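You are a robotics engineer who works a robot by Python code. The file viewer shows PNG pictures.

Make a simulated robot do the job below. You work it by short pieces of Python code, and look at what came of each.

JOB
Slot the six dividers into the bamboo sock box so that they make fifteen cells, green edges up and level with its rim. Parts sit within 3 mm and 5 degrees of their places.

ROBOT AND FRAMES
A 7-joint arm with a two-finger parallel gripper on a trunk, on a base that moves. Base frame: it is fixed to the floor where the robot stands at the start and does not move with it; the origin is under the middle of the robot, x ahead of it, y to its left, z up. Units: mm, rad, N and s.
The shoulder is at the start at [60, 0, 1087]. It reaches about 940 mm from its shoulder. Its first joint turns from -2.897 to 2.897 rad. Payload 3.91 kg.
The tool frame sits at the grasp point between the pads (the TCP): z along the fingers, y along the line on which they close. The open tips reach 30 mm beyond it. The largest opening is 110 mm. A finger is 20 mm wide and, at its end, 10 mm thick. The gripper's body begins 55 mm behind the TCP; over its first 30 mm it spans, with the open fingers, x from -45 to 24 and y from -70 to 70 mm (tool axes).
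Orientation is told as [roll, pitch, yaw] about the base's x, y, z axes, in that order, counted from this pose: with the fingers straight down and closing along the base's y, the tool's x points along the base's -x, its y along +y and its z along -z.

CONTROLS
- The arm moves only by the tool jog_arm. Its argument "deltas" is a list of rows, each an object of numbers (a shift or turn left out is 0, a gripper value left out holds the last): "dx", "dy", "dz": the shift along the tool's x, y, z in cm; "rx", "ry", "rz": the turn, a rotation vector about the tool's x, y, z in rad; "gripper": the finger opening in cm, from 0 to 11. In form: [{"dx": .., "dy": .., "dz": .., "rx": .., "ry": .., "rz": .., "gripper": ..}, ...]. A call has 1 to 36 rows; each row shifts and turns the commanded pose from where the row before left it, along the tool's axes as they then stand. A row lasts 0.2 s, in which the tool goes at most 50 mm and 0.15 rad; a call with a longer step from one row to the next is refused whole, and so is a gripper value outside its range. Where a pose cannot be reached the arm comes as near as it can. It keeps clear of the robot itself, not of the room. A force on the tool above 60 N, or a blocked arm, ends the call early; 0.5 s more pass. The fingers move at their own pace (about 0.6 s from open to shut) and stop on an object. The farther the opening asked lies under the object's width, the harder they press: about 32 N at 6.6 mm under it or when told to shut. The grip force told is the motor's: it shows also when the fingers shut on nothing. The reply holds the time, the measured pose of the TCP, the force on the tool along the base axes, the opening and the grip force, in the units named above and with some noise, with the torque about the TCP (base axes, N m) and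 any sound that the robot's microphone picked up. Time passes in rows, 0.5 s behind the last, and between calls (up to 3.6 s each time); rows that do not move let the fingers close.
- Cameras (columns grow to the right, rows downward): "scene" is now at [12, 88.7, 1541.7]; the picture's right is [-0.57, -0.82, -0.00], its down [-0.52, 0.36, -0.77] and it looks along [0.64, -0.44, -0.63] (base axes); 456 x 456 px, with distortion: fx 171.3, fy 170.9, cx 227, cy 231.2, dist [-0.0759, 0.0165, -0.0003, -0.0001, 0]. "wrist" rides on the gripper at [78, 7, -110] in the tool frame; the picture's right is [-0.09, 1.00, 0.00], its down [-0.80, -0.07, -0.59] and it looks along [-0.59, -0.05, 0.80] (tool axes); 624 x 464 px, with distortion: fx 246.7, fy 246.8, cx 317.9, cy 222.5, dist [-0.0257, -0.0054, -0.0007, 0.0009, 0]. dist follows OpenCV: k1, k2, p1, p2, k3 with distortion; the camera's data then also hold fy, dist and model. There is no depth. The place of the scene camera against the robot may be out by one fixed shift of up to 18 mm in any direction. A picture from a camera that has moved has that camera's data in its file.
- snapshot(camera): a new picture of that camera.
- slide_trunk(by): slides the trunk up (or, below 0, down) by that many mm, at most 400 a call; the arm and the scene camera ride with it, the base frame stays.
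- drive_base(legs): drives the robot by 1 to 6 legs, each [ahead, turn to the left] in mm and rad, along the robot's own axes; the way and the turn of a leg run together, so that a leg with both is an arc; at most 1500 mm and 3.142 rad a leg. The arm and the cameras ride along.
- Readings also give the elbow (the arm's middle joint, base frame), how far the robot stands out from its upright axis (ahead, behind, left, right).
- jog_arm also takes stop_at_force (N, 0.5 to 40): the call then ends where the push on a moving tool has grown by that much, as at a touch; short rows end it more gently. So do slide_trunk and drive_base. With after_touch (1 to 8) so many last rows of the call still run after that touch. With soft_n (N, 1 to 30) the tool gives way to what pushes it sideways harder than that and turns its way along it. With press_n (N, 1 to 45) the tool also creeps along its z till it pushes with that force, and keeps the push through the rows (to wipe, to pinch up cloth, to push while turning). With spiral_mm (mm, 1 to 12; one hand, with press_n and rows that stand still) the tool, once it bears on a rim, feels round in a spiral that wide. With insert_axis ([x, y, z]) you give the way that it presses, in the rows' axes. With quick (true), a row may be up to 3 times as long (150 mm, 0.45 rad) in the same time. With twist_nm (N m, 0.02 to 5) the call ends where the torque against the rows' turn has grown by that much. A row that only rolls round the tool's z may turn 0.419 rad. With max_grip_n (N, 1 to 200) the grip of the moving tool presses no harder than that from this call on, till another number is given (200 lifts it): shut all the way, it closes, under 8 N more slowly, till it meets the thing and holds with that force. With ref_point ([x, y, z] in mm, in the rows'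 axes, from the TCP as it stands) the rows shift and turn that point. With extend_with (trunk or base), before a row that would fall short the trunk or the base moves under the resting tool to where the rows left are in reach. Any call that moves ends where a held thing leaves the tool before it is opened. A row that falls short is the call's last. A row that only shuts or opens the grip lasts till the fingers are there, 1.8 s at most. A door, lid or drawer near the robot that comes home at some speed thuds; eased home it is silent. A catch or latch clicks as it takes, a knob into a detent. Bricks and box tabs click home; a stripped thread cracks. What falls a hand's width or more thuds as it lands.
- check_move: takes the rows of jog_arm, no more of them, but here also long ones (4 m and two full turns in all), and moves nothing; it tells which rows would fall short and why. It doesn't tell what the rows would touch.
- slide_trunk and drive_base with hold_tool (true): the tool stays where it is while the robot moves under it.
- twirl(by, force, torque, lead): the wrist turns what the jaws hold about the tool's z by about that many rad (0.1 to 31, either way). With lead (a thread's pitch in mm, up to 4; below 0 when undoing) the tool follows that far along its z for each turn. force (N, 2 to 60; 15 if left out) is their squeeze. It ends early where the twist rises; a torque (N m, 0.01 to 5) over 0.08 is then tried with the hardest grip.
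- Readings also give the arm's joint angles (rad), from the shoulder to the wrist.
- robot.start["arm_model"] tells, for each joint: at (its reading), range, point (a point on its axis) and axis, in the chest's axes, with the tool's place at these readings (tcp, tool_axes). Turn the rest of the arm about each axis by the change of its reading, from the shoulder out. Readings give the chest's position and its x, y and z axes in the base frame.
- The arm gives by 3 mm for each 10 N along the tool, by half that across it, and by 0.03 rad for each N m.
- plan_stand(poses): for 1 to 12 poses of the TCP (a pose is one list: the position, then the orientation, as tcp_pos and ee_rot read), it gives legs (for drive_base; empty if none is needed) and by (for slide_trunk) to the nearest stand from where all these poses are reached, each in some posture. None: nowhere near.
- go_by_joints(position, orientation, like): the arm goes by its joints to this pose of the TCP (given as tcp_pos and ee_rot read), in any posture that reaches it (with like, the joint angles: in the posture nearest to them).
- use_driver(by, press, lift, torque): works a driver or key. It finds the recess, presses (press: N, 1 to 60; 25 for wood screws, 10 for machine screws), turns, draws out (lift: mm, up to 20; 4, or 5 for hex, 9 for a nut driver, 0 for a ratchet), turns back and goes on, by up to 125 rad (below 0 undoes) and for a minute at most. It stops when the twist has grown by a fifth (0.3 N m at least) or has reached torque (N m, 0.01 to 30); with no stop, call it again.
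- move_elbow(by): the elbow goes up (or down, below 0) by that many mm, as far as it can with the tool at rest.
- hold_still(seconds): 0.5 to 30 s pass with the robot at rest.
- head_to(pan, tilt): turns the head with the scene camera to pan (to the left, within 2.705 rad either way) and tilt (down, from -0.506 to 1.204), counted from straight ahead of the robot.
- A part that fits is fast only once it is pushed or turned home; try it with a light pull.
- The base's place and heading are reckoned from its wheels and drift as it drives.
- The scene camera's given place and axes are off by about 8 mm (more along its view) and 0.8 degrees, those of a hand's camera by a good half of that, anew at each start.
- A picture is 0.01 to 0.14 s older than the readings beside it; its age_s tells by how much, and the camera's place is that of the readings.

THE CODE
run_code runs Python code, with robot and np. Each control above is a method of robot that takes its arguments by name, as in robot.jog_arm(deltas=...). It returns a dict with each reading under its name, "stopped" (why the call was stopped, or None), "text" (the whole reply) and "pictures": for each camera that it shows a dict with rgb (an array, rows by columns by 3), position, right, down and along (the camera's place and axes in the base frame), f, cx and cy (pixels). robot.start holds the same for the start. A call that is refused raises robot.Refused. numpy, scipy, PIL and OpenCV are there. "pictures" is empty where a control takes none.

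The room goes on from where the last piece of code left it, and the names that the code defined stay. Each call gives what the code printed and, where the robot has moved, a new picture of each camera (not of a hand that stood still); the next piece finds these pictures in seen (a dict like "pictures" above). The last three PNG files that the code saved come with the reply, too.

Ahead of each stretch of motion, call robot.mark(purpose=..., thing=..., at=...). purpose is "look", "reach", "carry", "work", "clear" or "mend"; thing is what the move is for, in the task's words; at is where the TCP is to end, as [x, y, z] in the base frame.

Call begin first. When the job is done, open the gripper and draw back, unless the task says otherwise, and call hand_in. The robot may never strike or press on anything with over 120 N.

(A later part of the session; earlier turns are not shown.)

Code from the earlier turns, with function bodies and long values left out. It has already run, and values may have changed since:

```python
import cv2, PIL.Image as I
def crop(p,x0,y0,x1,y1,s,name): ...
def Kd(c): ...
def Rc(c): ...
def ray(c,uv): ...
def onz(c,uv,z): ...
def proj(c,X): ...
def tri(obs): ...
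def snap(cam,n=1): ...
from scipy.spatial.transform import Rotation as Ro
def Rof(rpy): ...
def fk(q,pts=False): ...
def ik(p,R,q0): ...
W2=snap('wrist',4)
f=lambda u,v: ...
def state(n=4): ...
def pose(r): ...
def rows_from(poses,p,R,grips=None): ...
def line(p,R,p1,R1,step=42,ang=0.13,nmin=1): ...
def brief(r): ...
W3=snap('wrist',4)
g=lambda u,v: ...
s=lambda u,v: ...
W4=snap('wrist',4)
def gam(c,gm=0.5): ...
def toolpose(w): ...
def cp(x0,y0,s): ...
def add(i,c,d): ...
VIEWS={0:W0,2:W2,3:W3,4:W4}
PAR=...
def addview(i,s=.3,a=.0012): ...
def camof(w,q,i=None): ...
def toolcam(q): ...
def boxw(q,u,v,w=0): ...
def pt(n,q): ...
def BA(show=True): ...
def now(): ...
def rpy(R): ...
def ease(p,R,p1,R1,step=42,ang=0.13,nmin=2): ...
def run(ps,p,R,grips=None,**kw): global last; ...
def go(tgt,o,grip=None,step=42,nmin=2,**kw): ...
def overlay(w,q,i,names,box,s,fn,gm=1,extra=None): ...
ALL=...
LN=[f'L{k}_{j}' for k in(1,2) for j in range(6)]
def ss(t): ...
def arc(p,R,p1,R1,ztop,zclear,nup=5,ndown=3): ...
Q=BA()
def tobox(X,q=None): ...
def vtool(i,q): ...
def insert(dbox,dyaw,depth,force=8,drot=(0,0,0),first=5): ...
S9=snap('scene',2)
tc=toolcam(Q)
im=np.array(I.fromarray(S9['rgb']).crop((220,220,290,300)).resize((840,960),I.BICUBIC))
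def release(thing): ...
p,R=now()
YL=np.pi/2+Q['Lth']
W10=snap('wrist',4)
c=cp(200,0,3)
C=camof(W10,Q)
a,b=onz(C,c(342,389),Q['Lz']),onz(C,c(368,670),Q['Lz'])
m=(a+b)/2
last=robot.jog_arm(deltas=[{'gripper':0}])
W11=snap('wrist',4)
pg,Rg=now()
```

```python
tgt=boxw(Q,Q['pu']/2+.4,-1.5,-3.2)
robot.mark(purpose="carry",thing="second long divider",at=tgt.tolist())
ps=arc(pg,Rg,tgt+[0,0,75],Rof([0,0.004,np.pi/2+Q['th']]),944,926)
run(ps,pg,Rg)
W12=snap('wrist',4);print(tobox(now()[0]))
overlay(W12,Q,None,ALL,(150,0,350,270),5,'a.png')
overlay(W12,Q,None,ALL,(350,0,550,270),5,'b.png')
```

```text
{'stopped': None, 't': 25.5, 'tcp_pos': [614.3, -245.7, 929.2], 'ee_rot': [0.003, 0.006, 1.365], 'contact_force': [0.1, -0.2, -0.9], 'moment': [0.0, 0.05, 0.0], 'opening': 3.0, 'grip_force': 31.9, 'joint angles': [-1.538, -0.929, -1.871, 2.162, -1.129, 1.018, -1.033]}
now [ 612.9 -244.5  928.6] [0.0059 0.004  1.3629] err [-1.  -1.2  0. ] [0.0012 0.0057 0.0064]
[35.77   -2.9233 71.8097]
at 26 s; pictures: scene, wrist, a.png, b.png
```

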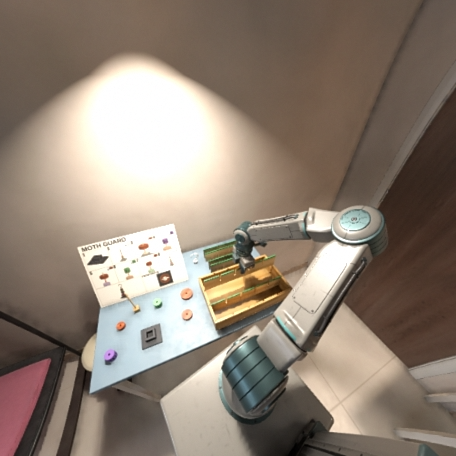

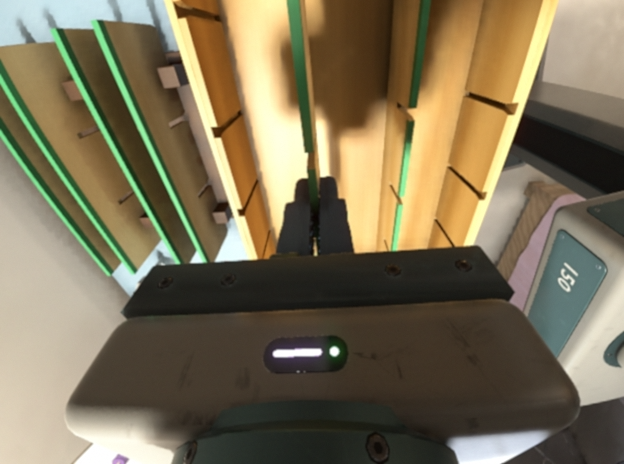

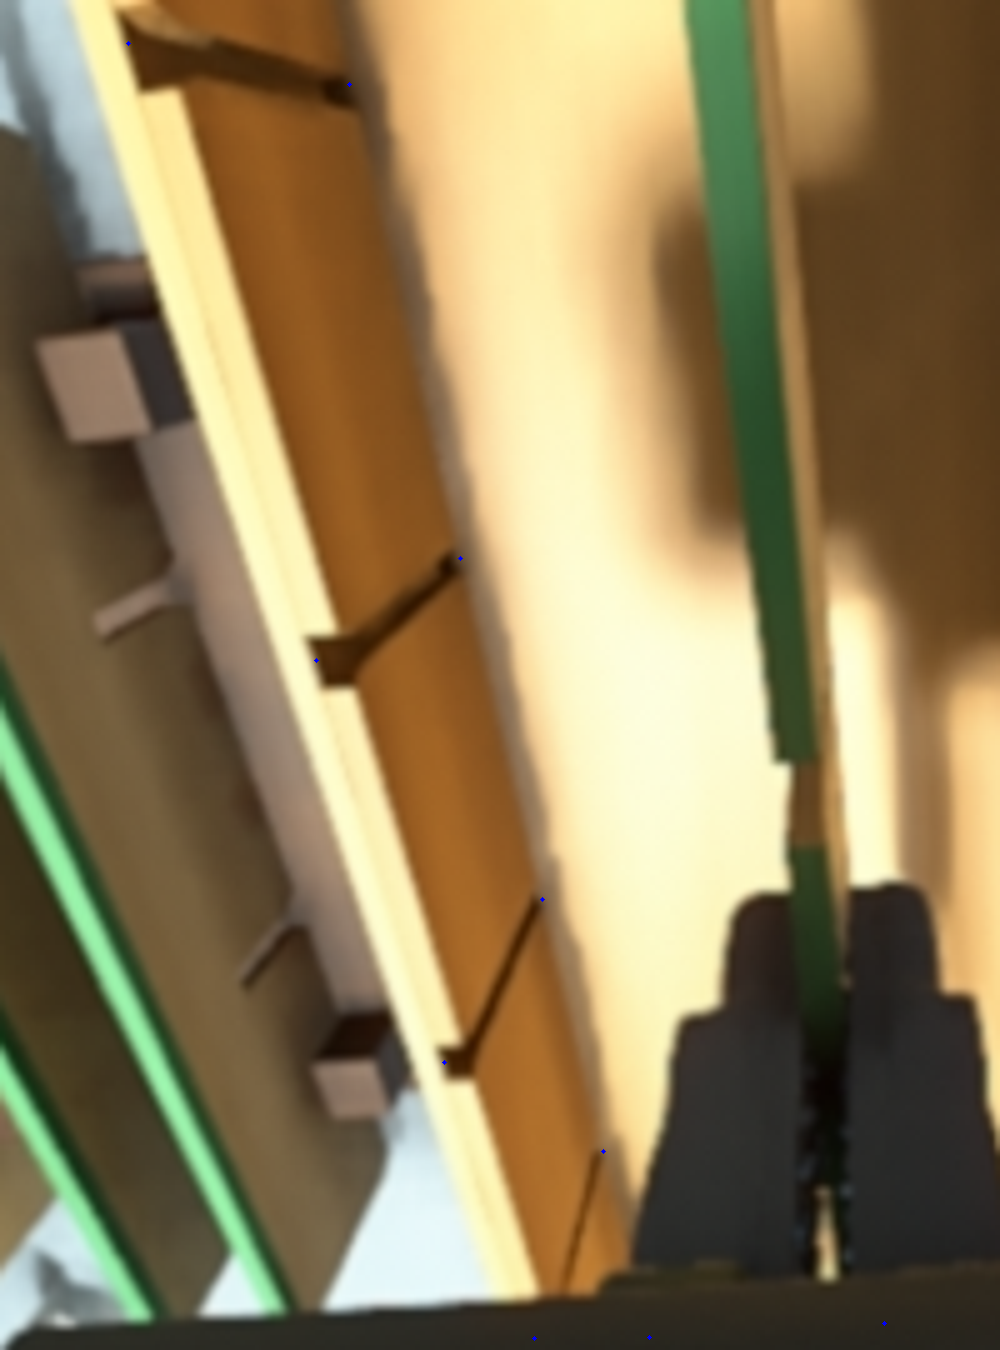

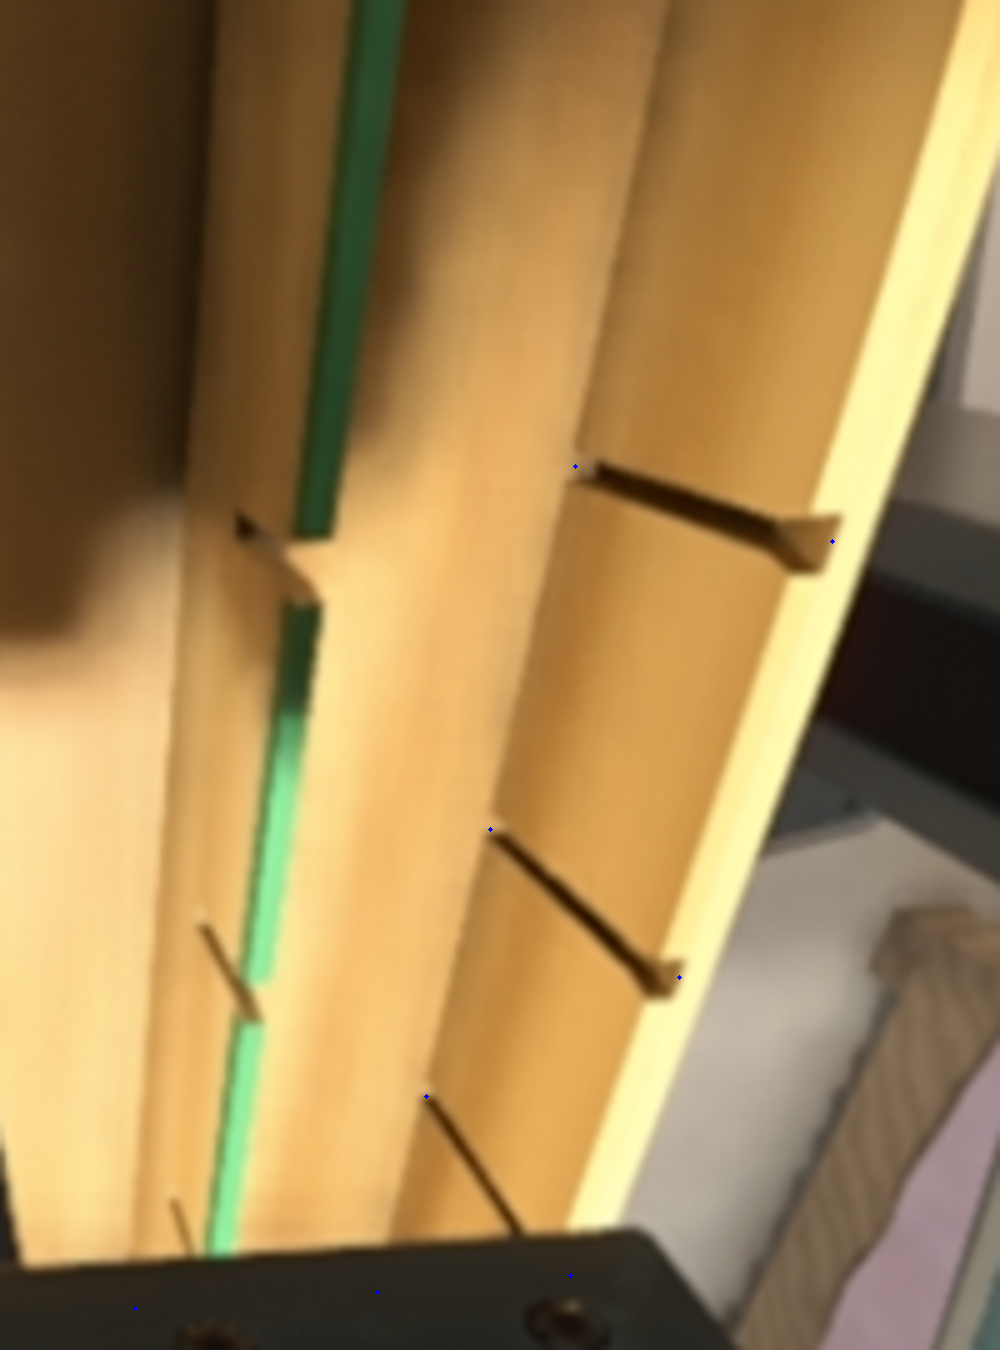

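```python
VIEWS[12]=W12;addview(12,.5)
ca,cb=cp(150,0,5),cp(350,0,5)
add(12,ca,dict(b_f1=(127,48),b_f2=(314,662),b_f3=(443,1063),g_f1=(352,92),g_f2=(456,561),g_f3=(539,901),g_f4=(599,1153)))
add(12,cb,dict(b_n2=(832,543),b_n3=(678,980),g_n2=(577,468),g_n3=(491,830),g_n4=(428,1097)))
Q=BA(False);print({k:round(Q[k],4) for k in 'bx by bz th pu pv Lz'.split()})
C=camof(W12,Q,12)
for uv in[(314,572),(257,1003),(388,0),(221,1250)]:print(tobox(onz(C,cb(*uv),Q['bz'])))
tc=toolcam(Q);zt=pg[2]-Q['Lz']
p,R=vtool(12,Q)
for uv in[(714,0),(758,400),(796,762),(809,847)]: X=onz(tc,ca(*uv),zt);print(X,tobox(p+R@X))
for X in([180,0,63],[0,0,63],[-180,0,63],[0,0,0]): print(tobox(p+R@np.array(X)))
print(now()[0],rpy(now()[1]))
```

```text
{'bx': np.float64(578.6239), 'by': np.float64(-234.0125), 'bz': np.float64(856.7861), 'th': np.float64(-0.2145), 'pu': np.float64(72.1548), 'pv': np.float64(71.8309), 'Lz': np.float64(854.062)}
[-35.9084 -36.8037   0.    ]
[-36.0761  34.9284   0.    ]
[-36.2604 -99.8453   0.    ]
[-35.7726  93.6937   0.    ]
[92.9843 -0.0003 -3.3504] [ 36.0722 -96.0878  75.4686]
[68.5945  0.056  -3.3504] [ 35.8551 -71.6992  75.3634]
[39.0939 -0.07   -3.3504] [ 35.7867 -42.1986  75.2352]
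[30.6082  0.2816 -3.3504] [ 35.3792 -33.7156  75.2005]
[  36.2826 -183.39      9.4959]
[35.0961 -3.3956  8.7178]
[ 33.9097 176.5988   7.9398]
[35.4407 -3.121  71.7163]
[ 612.8607 -244.4873  928.6483] [0.0059 0.004  1.3629]
at 26 s; pictures: none, as the robot has not moved
```

```python
def insert2(dbox,o,depth,force=8,first=4):
    p,R=now();d=Ro.from_euler('z',Q['th']).apply([dbox[0],dbox[1],0]);R1=Rof(o)
    n=int(np.ceil((depth-first)/5))
    ps=[(p+d-[0,0,z],R1) for z in np.linspace(first,depth,n+1)]
    r=run(ps,p,R,stop_at_force=force);print('box',tobox(now()[0]));return r
r=insert2((.6,1.9),[0.001,0.004,np.pi/2+Q['th']+.0005],77.5)
W13=snap('wrist',2);S13=snap('scene',2)
crop(S13,185,230,305,335,8,'b.png')
```

```text
{'stopped': "stopped in row 16: the force on the tool changed by as much as was asked; the commanded pose now lies on the row's line, as far along as the tool got", 't': 29.5, 'tcp_pos': [613.8, -242.3, 852.5], 'ee_rot': [-0.002, 0.006, 1.354], 'contact_force': [-4.0, 1.5, 0.4], 'moment': [0.05, 0.09, 0.04], 'opening': 3.0, 'grip_force': 31.5, 'joint angles': [-1.639, -1.037, -2.047, 2.173, -1.328, 0.913, -0.899]}
now [ 614.  -243.3  853.1] [0.0003 0.0055 1.3549] err [ 0.2 -0.5  1.9] [-0.0017 -0.0004 -0.0018]
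box [36.5549 -1.5095 -3.7206]
at 30 s; pictures: scene, wrist, b.png
```

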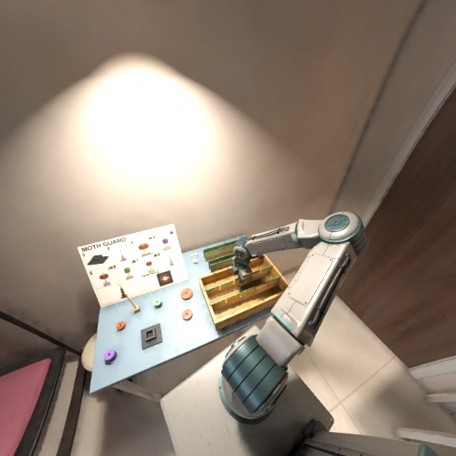

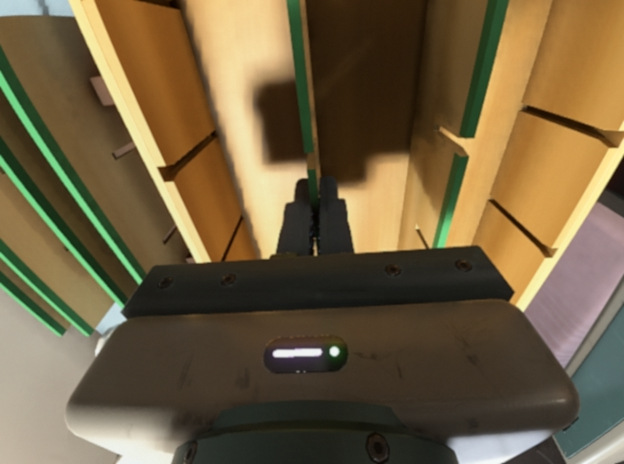

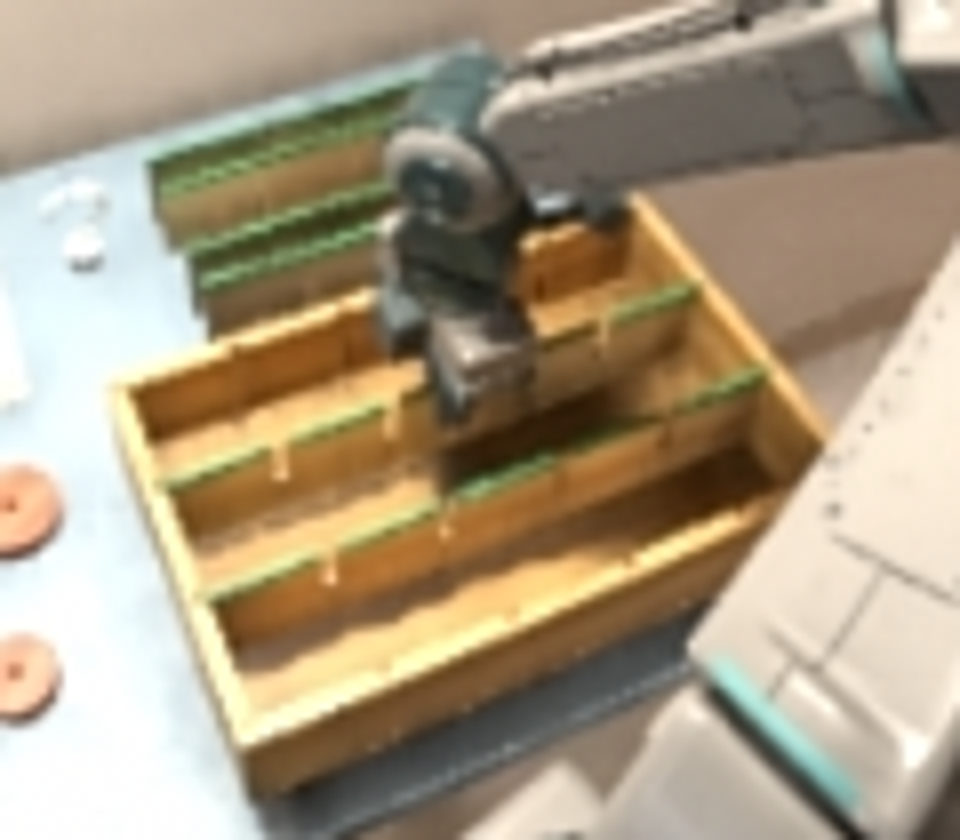

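```python
SU=[135.6,165.6,255.6,285.6]
def spts(u,v0=0): return [boxw(Q,u,v0+v,Q['Lz']-Q['bz']+w) for v,w in[(-108.3,0),(108.3,0),(-36,0),(36,0),(-36,-32),(36,-32)]]
overlay(W12,Q,12,[],(0,0,240,290),4,'a.png',.8,extra=sum([spts(u) for u in SU],[]))
release("second long divider")
p,R=now();YL=np.pi/2+Q['Lth']
t=boxw(Q,SU[0],0,0);t[2]=851.5
robot.mark(purpose="reach",thing="short divider",at=t.tolist())
run(arc(p,R,t+[0,0,48],Rof([0,0,YL]),912,897,nup=4),p,R)
W14=snap('wrist',4)
overlay(W14,Q,None,ALL,(0,0,624,350),2.2,'b.png',.8,extra=sum([spts(u) for u in SU],[]))
```

```text
{'stopped': None, 't': 30.6, 'tcp_pos': [614.0, -242.3, 852.4], 'ee_rot': [-0.002, 0.006, 1.354], 'contact_force': [-0.6, 0.2, 0.5], 'moment': [0.0, 0.03, 0.01], 'opening': 18.4, 'grip_force': 0.0, 'joint angles': [-1.637, -1.037, -2.047, 2.173, -1.328, 0.913, -0.899]}
{'stopped': None, 't': 32.6, 'tcp_pos': [710.0, -263.5, 897.4], 'ee_rot': [-0.002, -0.001, 1.354], 'contact_force': [0.7, 0.4, -0.2], 'moment': [-0.02, -0.01, 0.01], 'opening': 18.4, 'grip_force': 0.1, 'joint angles': [-1.792, -1.079, -1.979, 1.861, -1.159, 1.079, -1.052]}
now [ 711.  -262.1  896.2] [-0.0002 -0.0008  1.3554] err [-0.1  0.8 -3.3] [ 0.0007 -0.0004 -0.0017]
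at 33 s; pictures: scene, wrist, a.png, b.png
```

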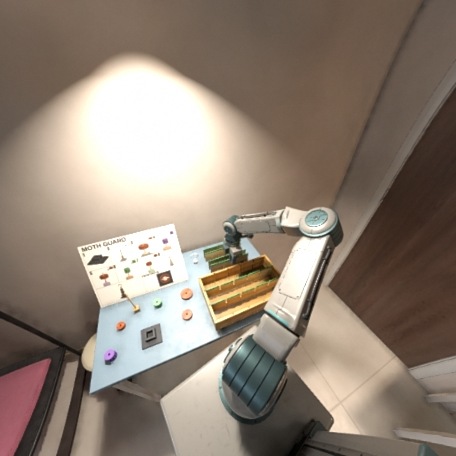

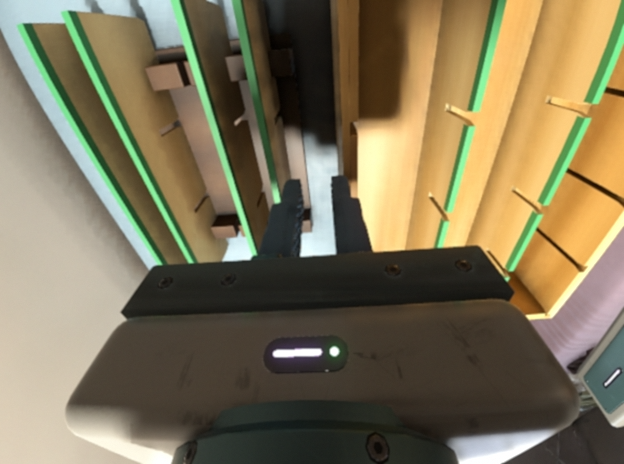

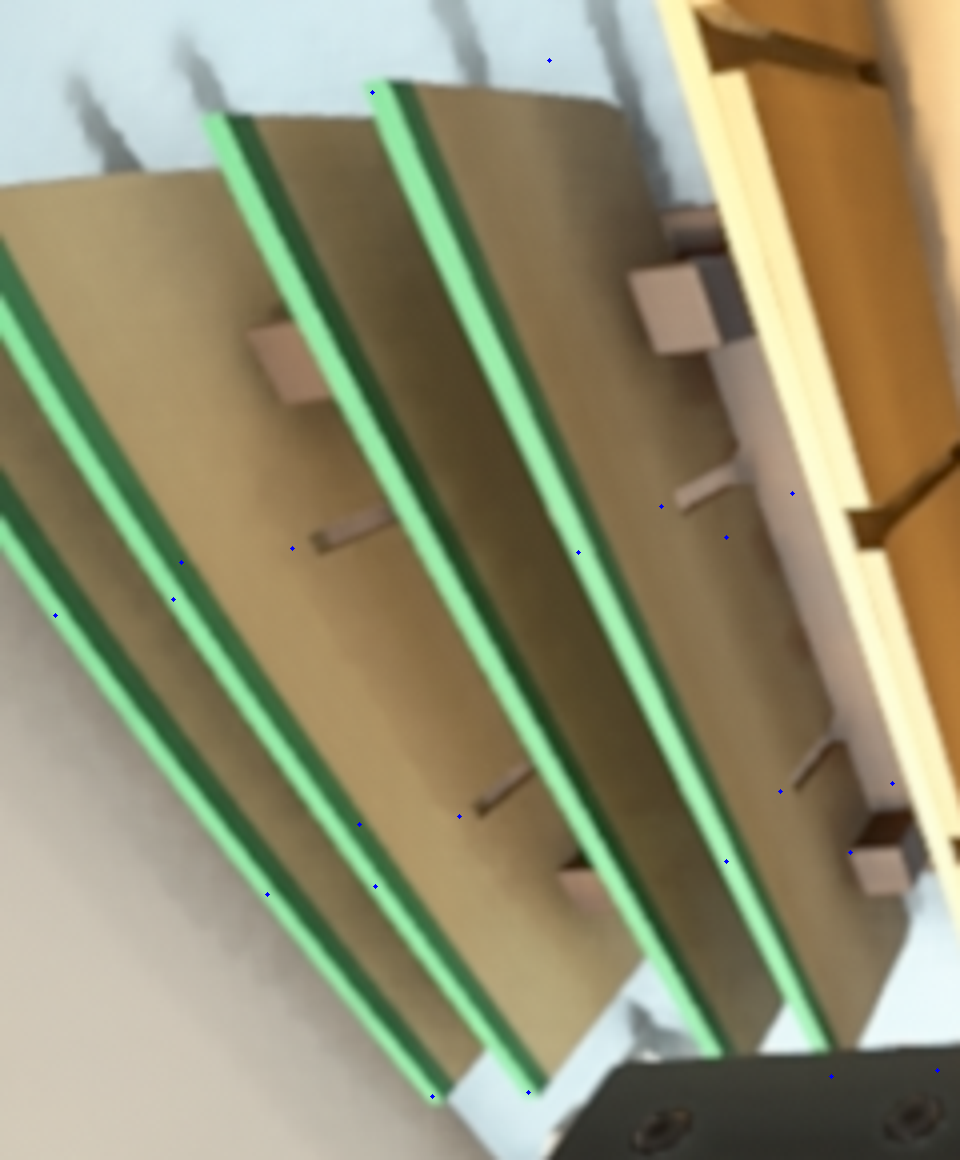

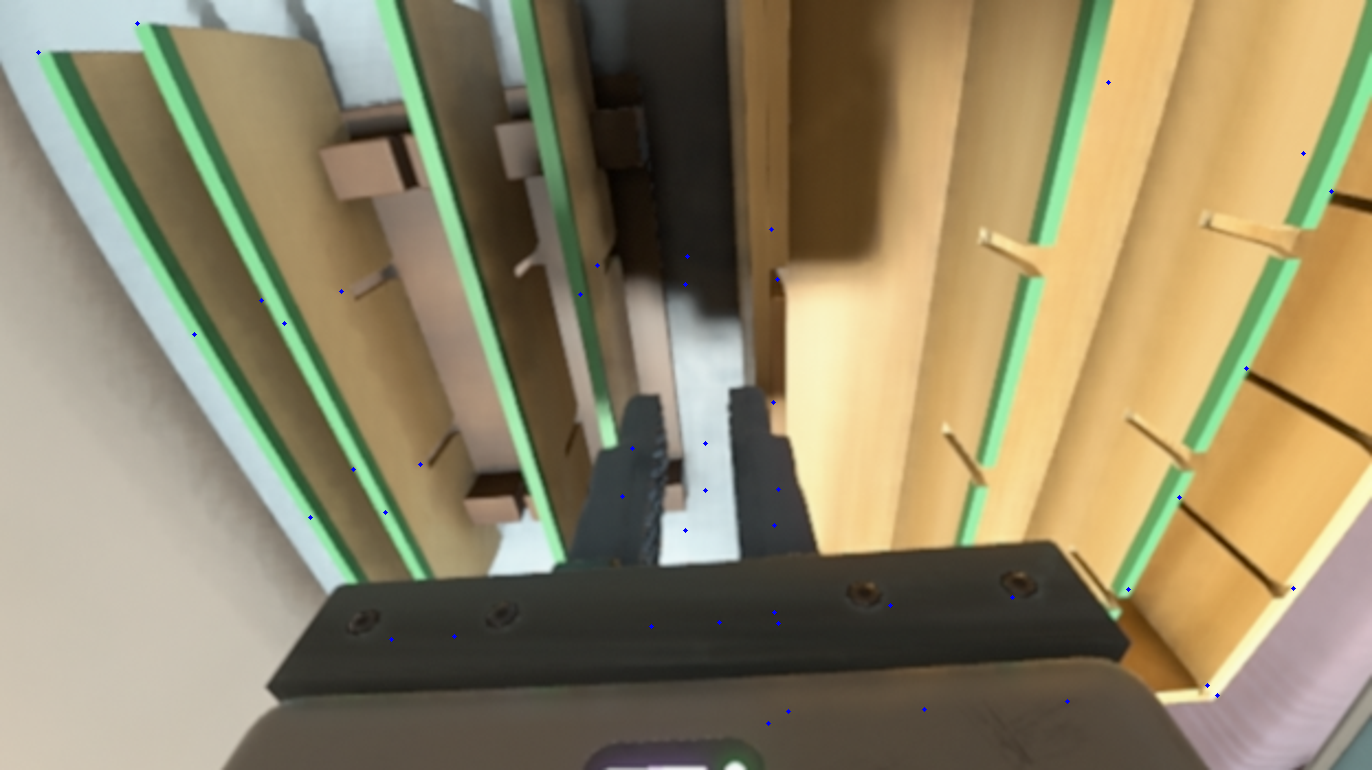

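```python
SU=[165.6,195.6,255.6,285.6]
def onu(C,uv,u):
    o,v=ray(C,uv);a,b=tobox(o),tobox(o+v);return a+(b-a)*(u-a[0])/(b-a)[0]
C=camof(W12,Q,12);c=cp(0,0,4)
for uv in[(376,80),(212,114),(826,1050),(717,1055),(536,1097),(439,1103)]:print(tobox(onz(C,c(*uv),Q['Lz'])))
for uv,u in[((679,505),0),((793,785),0),((316,545),2),((477,812),2)]:print('slot',u,onu(C,c(*uv),SU[u]-2))
C=camof(W14,Q);c=cp(0,0,2.2)
for uv in[(145,24),(46,53),(519,0),(607,440),(385,0),(559,560)]:print(tobox(onz(C,c(*uv),Q['Lz'])))
C=camof(W10,Q);c=cp(200,0,3)
for uv,u in[((841,303),1),((768,569),1)]:print('slot',u,onu(C,c(*uv),SU[u]+2))
C=camof(W3,Q,3);c=cp(195,0,5)
for uv in[(205,774),(140,853),(773,1226),(27,993)]:print(tobox(onz(C,c(*uv),Q['Lz'])))
C=camof(W4,Q,4)
for uv in[cp(250,130,7)(681,741),cp(250,130,7)(334,768),cp(160,0,3)(162,12)]:print(tobox(onz(C,uv,Q['Lz'])))
C=camof(W14,Q);c=cp(0,0,2.2)
for uv in[(1042,262),(983,476),(1301,244),(1191,462)]:print('long slots',tobox(onz(C,c(*uv),Q['bz'])))
```

```text
[ 164.2422 -109.6749   -2.7241]
[ 194.2135 -109.842    -2.7241]
[163.5886  98.1062  -2.7241]
[194.3021  97.7112  -2.7241]
[254.2761 110.3193  -2.7241]
[285.0266 110.8749  -2.7241]
slot 0 [163.6    -35.2069 -38.2726]
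slot 0 [163.6     36.1464 -38.0807]
slot 2 [253.6    -35.2129 -38.8889]
slot 2 [253.6     36.9674 -38.303 ]
[ 253.6631 -107.9136   -2.7241]
[ 283.5066 -107.8006   -2.7241]
[ 165.6691 -100.2676   -2.7241]
[166.924   12.1826  -2.7241]
[ 195.2639 -103.6759   -2.7241]
[196.3902  65.2065  -2.7241]
slot 1 [197.6    -37.2173 -35.4349]
slot 1 [197.6     34.7149 -36.444 ]
[ 165.3948 -109.9271   -2.7241]
[ 195.8587 -110.0689   -2.7241]
[164.6211 109.0867  -2.7241]
[ 256.1509 -110.0401   -2.7241]
[195.7637 110.3981  -2.7241]
[255.507  111.0997  -2.7241]
[ 285.5611 -109.7199   -2.7241]
long slots [ 38.4487 -34.9787   0.    ]
long slots [39.1473 36.0257  0.    ]
long slots [-33.522  -35.5387   0.    ]
long slots [-32.9834  36.2671   0.    ]
at 33 s; pictures: none, as the robot has not moved
```

```python
p,R=now();t=boxw(Q,165.6,0,0);t[2]=851.5;R1=Rof([0,0,YL])
ps=[]
for k in range(1,7):
    x=p+(t-p)*ss(k/2.6);x[2]=p[2]+(t[2]-p[2])*ss((k-1.5)/4.5);ps.append((x,R1))
print([tobox(x).round() for x,_ in ps])
run(ps,p,R);print(tobox(now()[0]))
W15=snap('wrist',4)
overlay(W15,Q,None,ALL,(0,0,624,350),2.2,'b.png',.8,extra=sum([spts(u) for u in SU],[]))
```

```text
[array([145.,   1.,  39.]), array([162.,   0.,  38.]), array([166.,  -0.,  28.]), array([166.,  -0.,  13.]), array([166.,  -0.,   0.]), array([166.,  -0.,  -5.])]
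{'stopped': None, 't': 34.1, 'tcp_pos': [740.8, -269.6, 853.4], 'ee_rot': [-0.004, -0.003, 1.354], 'contact_force': [-0.1, -0.2, -0.8], 'moment': [0.0, 0.04, -0.03], 'opening': 18.4, 'grip_force': 0.0, 'joint angles': [-1.885, -1.175, -2.049, 1.749, -1.215, 1.059, -1.054]}
now [ 741.1 -269.6  853.4] [-0.0014 -0.002   1.3547] err [ 0.7 -0.3  1.9] [ 0.0016 -0.0017 -0.0024]
[166.3191  -0.1849  -3.4213]
at 34 s; pictures: scene, wrist, b.png
```

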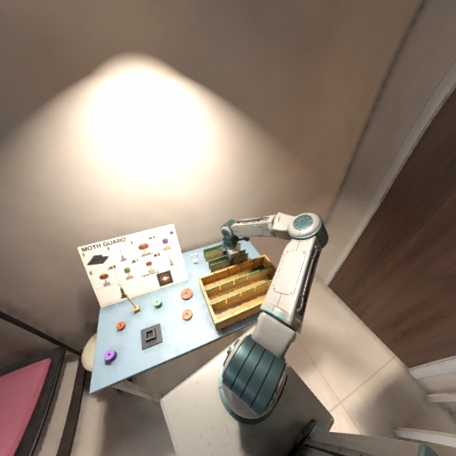

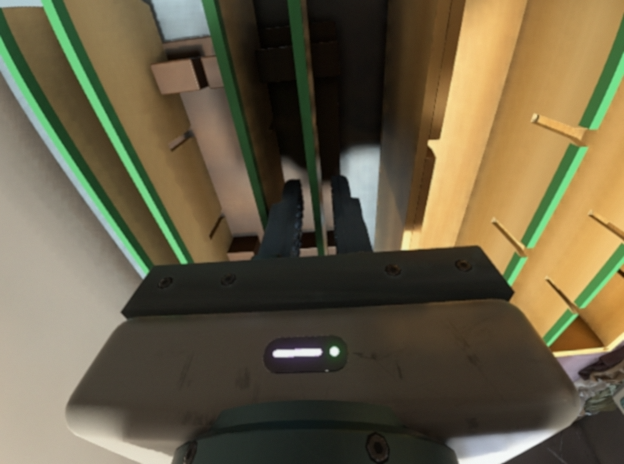

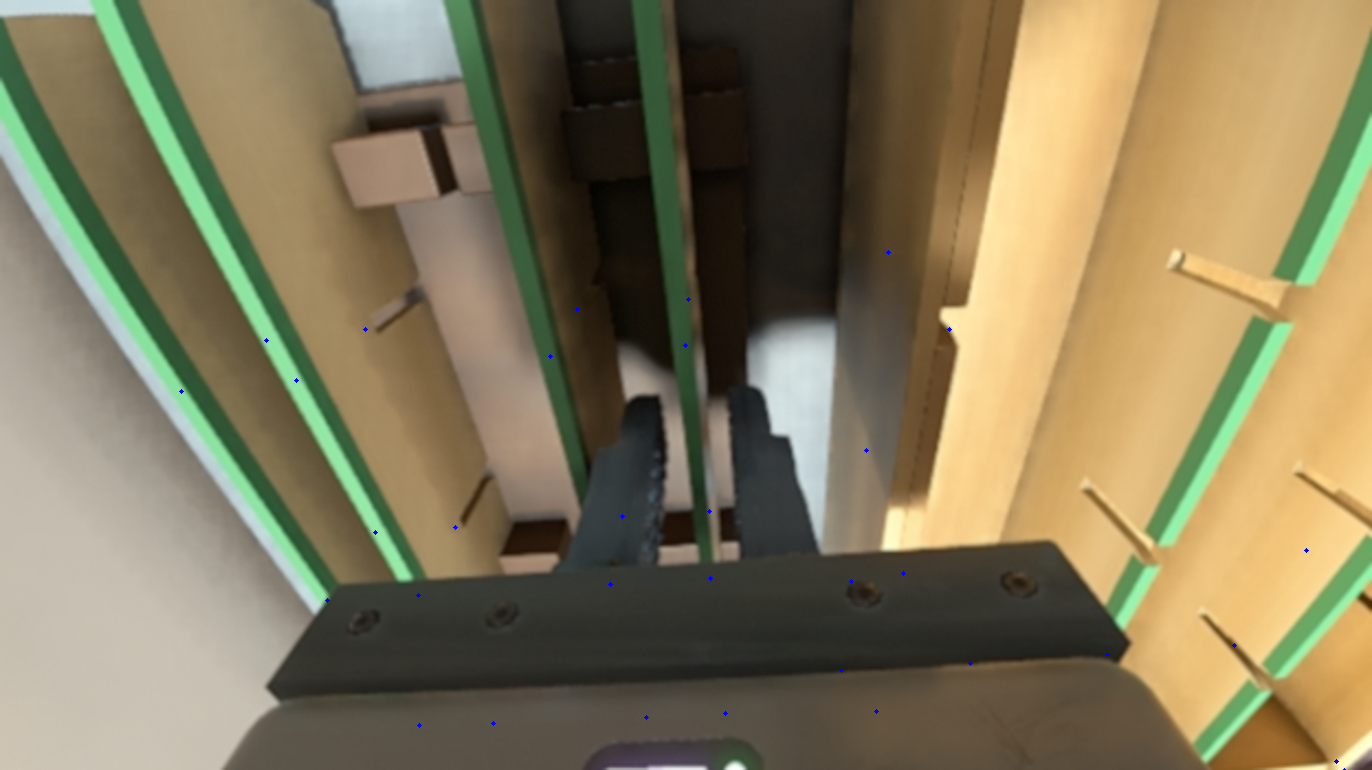

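```python
def grab_carry(j,vc,thing):
    global pg,Rg,last,otgt,tgt
    last=robot.jog_arm(deltas=[{'gripper':0}]);brief(last)
    assert 1.5<last['opening']<5
    pg,Rg=now();b=tobox(pg);print('grasp',b,rpy(Rg))
    tgt=boxw(Q,b[1]-vc,(j-2.5)*Q['pv'],pg[2]-Q['Lz']);otgt=[0,rpy(Rg)[1],Q['th']];print('target',tobox(tgt))
    robot.mark(purpose="carry",thing=thing,at=tgt.tolist())
    ps=arc(pg,Rg,tgt+[0,0,76],Rof(otgt),pg[2]+91,pg[2]+75)
    run(ps,pg,Rg);print(tobox(now()[0]))
grab_carry(1,0,"short divider")
W16=snap('wrist',4)
LS=[boxw(Q,u*Q['pu'],v*Q['pv']) for u in(-.5,.5) for v in(-1.5,-.5,.5,1.5)]
overlay(W16,Q,None,ALL,(150,0,390,270),4.5,'a.png',extra=LS)
overlay(W16,Q,None,ALL,(384,0,624,270),4.5,'b.png',extra=LS)
```

```text
{'stopped': None, 't': 34.7, 'tcp_pos': [740.7, -269.8, 853.2], 'ee_rot': [-0.004, -0.003, 1.354], 'contact_force': [-1.4, 0.2, -0.3], 'moment': [0.01, 0.03, 0.02], 'opening': 3.1, 'grip_force': 31.1, 'joint angles': [-1.885, -1.176, -2.049, 1.747, -1.215, 1.059, -1.054]}
grasp [166.2376  -0.4277  -3.6418] [-0.001  -0.0017  1.3546]
target [  -0.4277 -107.7464   -0.9176]
{'stopped': None, 't': 39.5, 'tcp_pos': [553.3, -338.7, 933.4], 'ee_rot': [-0.005, -0.004, -0.211], 'contact_force': [0.0, -0.7, -0.6], 'moment': [0.0, 0.0, 0.02], 'opening': 3.0, 'grip_force': 32.0, 'joint angles': [-1.438, -0.731, -2.124, 2.089, -0.883, 0.827, 0.072]}
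now [ 554.3 -339.4  932.7] [-0.003  -0.0052 -0.2106] err [-0.9 -0.2  0.9] [-0.0037 -0.0027  0.0039]
[  -1.2922 -108.1739   75.9412]
at 40 s; pictures: scene, wrist, a.png, b.png
```

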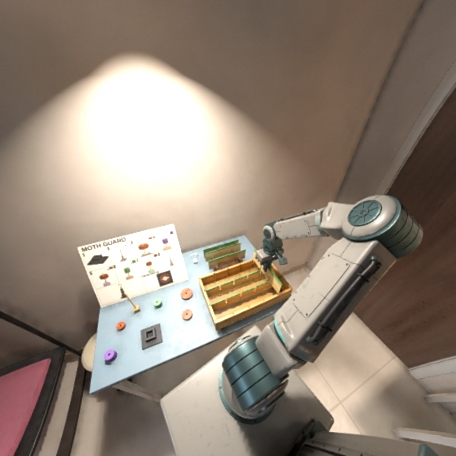

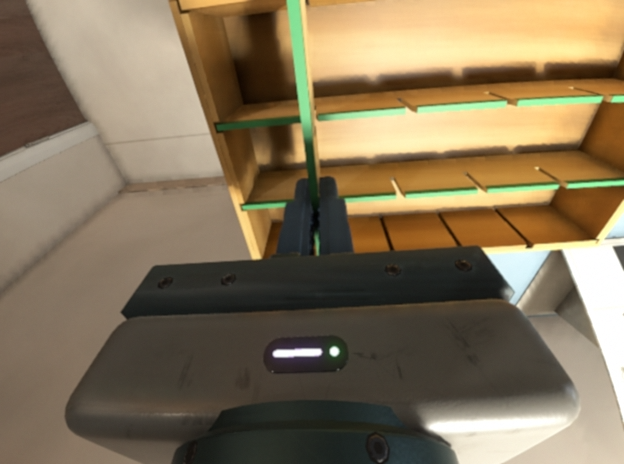

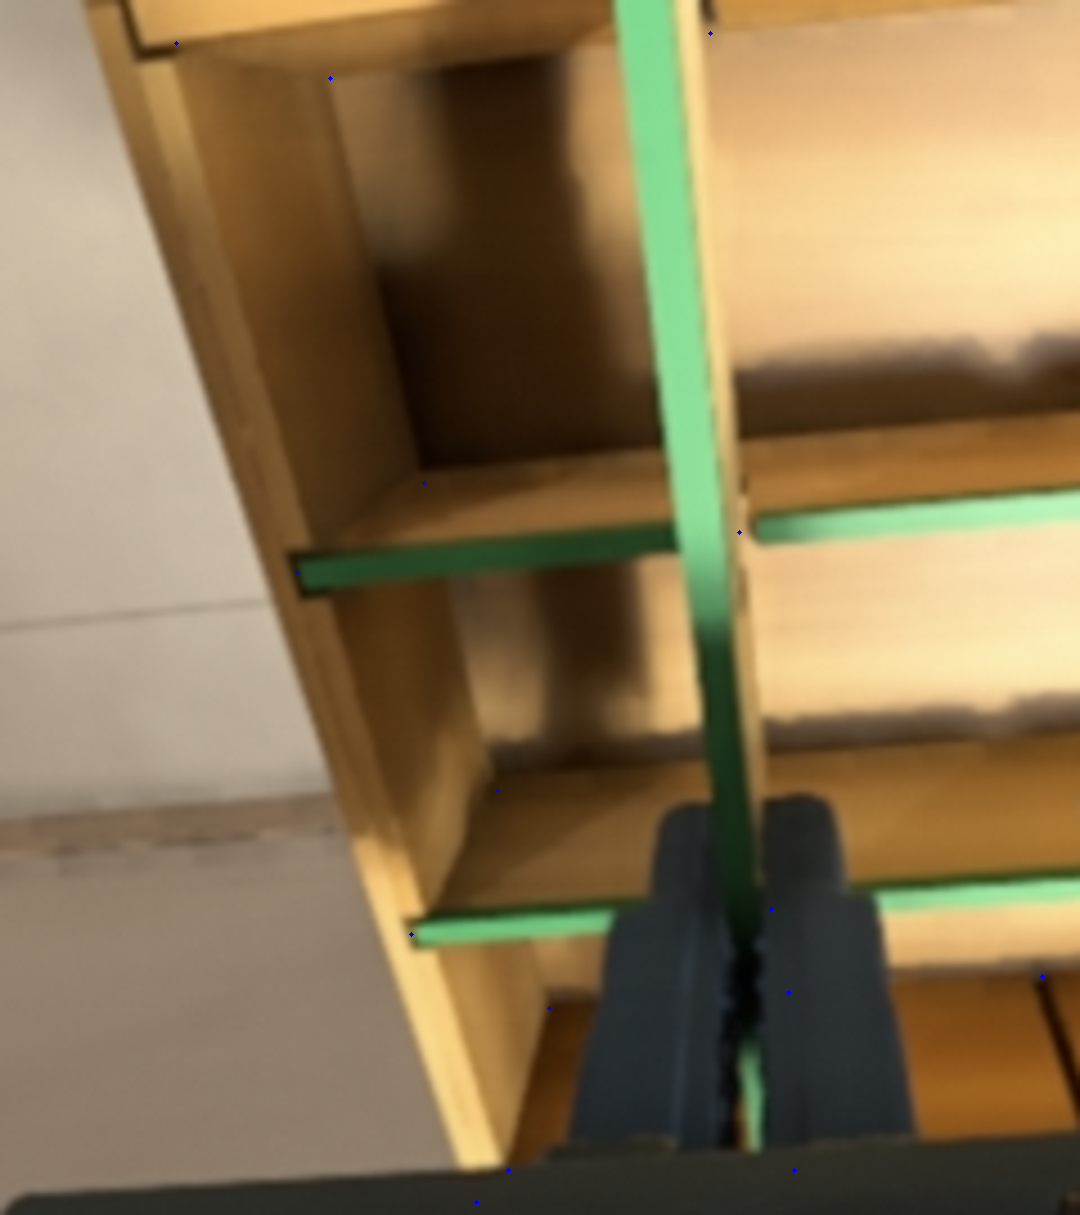

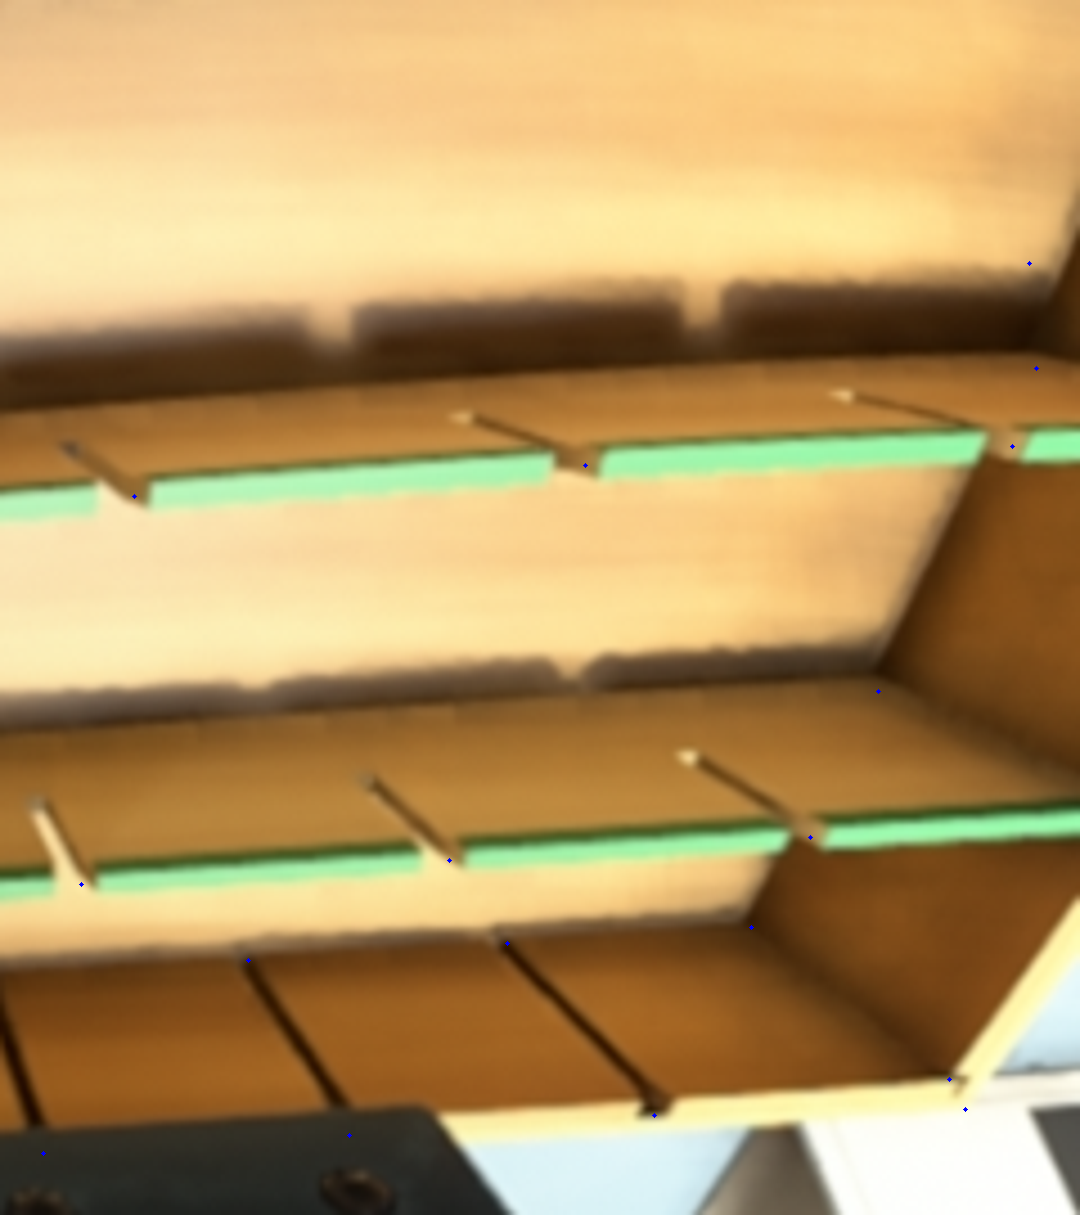

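```python
pt0=pt
def pt(n,q):
    k,m=n.split('_')
    if k in('P1','P2'): return boxw(q,(int(k[1])-1.5)*q['pu'],(int(m)-2.5)*q['pv']+q[k+'v'],0)
    return pt0(n,q)
PAR['P1v']=(0,1.5);PAR['P2v']=(0,1.5)
VIEWS[16]=W16;addview(16,.7,.002)
ca,cb=cp(150,0,4.5),cp(384,0,4.5)
add(16,ca,dict(b_r1=(293,576),b_r2=(409,934),i_nr=(176,48),d_nr=(328,80),d_fr=(548,1003)))
add(16,cb,dict(P1_2=(123,497),P1_3=(577,466),P1_4=(1005,447),P2_2=(75,885),P2_3=(443,860),P2_4=(806,838),b_f4=(653,1114),g_f4=(503,941),g_f3=(246,959),i_fl=(950,1077),d_fl=(749,922)))
add(12,cp(350,0,5),dict(P1_2=(314,572),P1_3=(257,1003)))
def report(i):
    print({k:round(float(Q[k]),4) for k in 'bx by bz th pu pv Lz P1v P2v hx hy hz'.split()},[round(float(Q[f'v{i}{k}']),4) for k in'xyzabc'])
    p,R=vtool(i,Q)
    for X in([109,0,64],[0,0,64],[-109,0,64],[0,0,0]): print(tobox(p+R@np.array(X)))
    print(rpy(R),rpy(now()[1]))
Q=BA(False);report(16)
tc=toolcam(Q)
for uv in[(641,0),(676,300),(702,550)]: print(onz(tc,ca(*uv),pg[2]-Q['Lz']))
```

```text
{'bx': 578.5602, 'by': -234.1333, 'bz': 856.9751, 'th': -0.2144, 'pu': 72.0201, 'pv': 71.8516, 'Lz': 854.2766, 'P1v': -0.9393, 'P2v': -0.6838, 'hx': 1.9479, 'hy': 0.5244, 'hz': -4.2455} [-0.062, 0.3822, 0.1433, -0.0006, -0.0011, -0.001]
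[-109.999  -108.1982   11.2029]
[  -1.0016 -107.8943   11.8971]
[ 107.9957 -107.5905   12.5913]
[  -1.4098 -107.6819   75.8954]
[-0.0033 -0.0064 -0.2116] [-0.003  -0.0052 -0.2106]
[93.4494 -0.2411 -1.1322]
[73.1588 -0.0387 -1.1322]
[52.0928 -0.1505 -1.1322]
at 40 s; pictures: none, as the robot has not moved
```

```python
r=insert2((1.0,-.5),[0,-0.001,Q['th']+.0005],79.5)
W17=snap('wrist',2);S17=snap('scene',2)
crop(S17,185,230,305,335,8,'b.png')
```

```text
{'stopped': None, 't': 43.3, 'tcp_pos': [557.0, -340.2, 855.7], 'ee_rot': [0.0, 0.0, -0.214], 'contact_force': [-2.0, 3.5, 1.9], 'moment': [0.01, -0.05, -0.09], 'opening': 3.0, 'grip_force': 31.7, 'joint angles': [-1.534, -0.894, -2.253, 2.082, -1.101, 0.745, 0.229]}
now [ 556.4 -339.3  854.6] [ 0.001  -0.0011 -0.2119] err [1.2 0.8 1.4] [ 0.0009 -0.0003  0.002 ]
box [   0.6873 -107.4864   -2.3943]
at 43 s; pictures: scene, wrist, b.png
```

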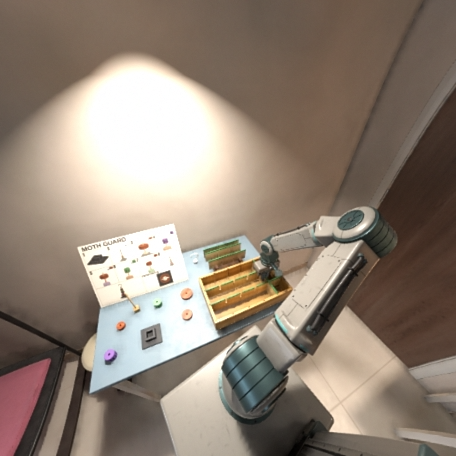

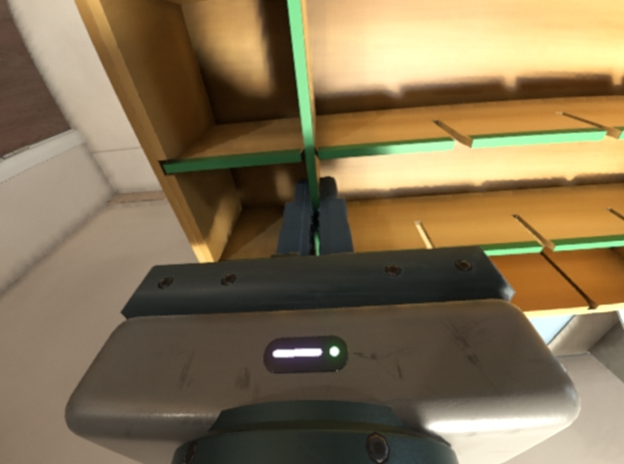

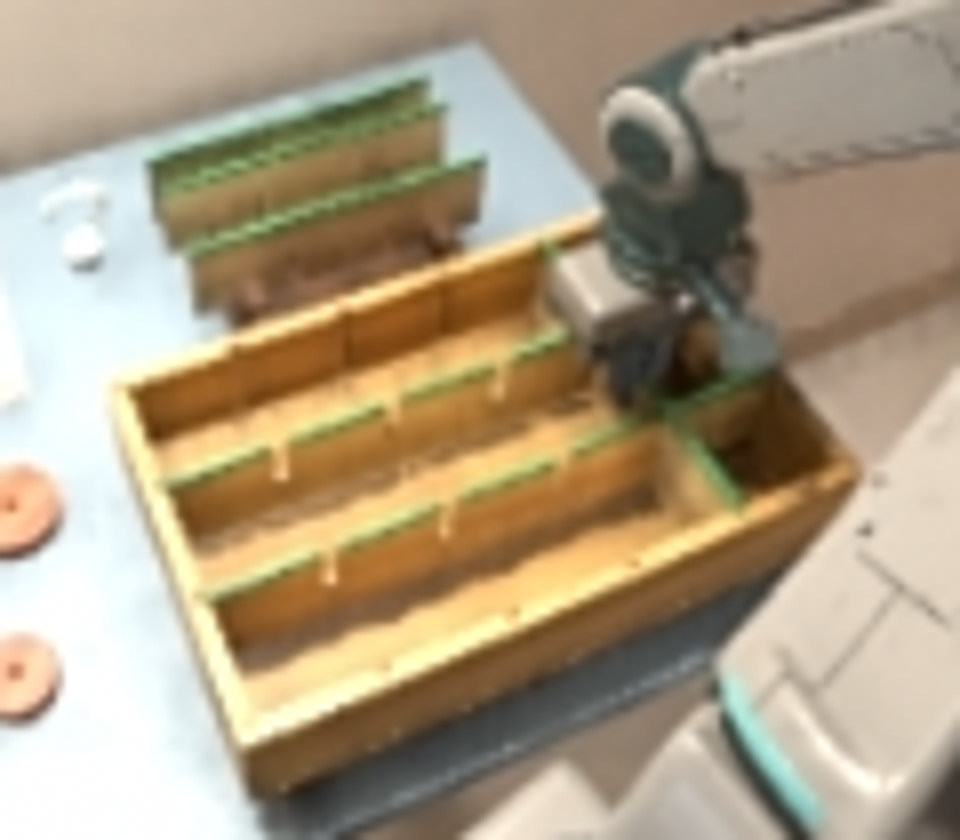

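```python
def fetch(k,thing):
    p,R=now();t=boxw(Q,SU[k],0,0);t[2]=852.;R1=Rof([0,0,np.pi/2+Q['Lth']])
    robot.mark(purpose="reach",thing=thing,at=t.tolist())
    w=Ro.from_matrix(R1@R.T).as_rotvec();d=(t-p)*[1,1,0];ztop=918
    n=int(np.ceil(1.5*max(np.linalg.norm(d)/42,np.linalg.norm(w)/.143)));t0=2.5;N=n+7;ps=[]
    for i in range(1,N+1):
        s=ss((i-t0)/n);x=p+d*s;x[2]=p[2]+(ztop-p[2])*ss(i/4)+(t[2]-ztop)*ss((i-(N-7))/7);ps.append((x,Ro.from_rotvec(w*s).as_matrix()@R))
        assert x[2]>893 or s<1e-3 or s>1-1e-3,(x,s)
    run(ps,p,R);print(tobox(now()[0]))
    w=snap('wrist',3)
    overlay(w,Q,None,[],(0,0,624,350),2.2,'b.png',.8,extra=sum([spts(u) for u in SU[k:]],[])+LS);return w
release("short divider")
W18=fetch(1,"second short divider")
```

```text
{'stopped': None, 't': 43.8, 'tcp_pos': [553.7, -341.8, 855.0], 'ee_rot': [0.0, -0.001, -0.214], 'contact_force': [1.1, 0.0, -0.5], 'moment': [0.02, 0.01, -0.02], 'opening': 18.0, 'grip_force': 0.0, 'joint angles': [-1.532, -0.894, -2.257, 2.082, -1.105, 0.742, 0.229]}
{'stopped': None, 't': 49.1, 'tcp_pos': [771.3, -276.4, 853.3], 'ee_rot': [0.008, 0.001, 1.353], 'contact_force': [0.1, 0.2, 0.5], 'moment': [-0.01, -0.01, -0.01], 'opening': 18.0, 'grip_force': 0.1, 'joint angles': [-1.939, -1.236, -2.016, 1.623, -1.223, 1.14, -1.087]}
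now [ 771.3 -275.1  854.2] [ 0.0068 -0.0004  1.3517] err [1.6 0.6 2.2] [ 0.0019  0.0066 -0.0051]
[197.0497   0.9404  -2.7886]
at 49 s; pictures: scene, wrist, b.png
```

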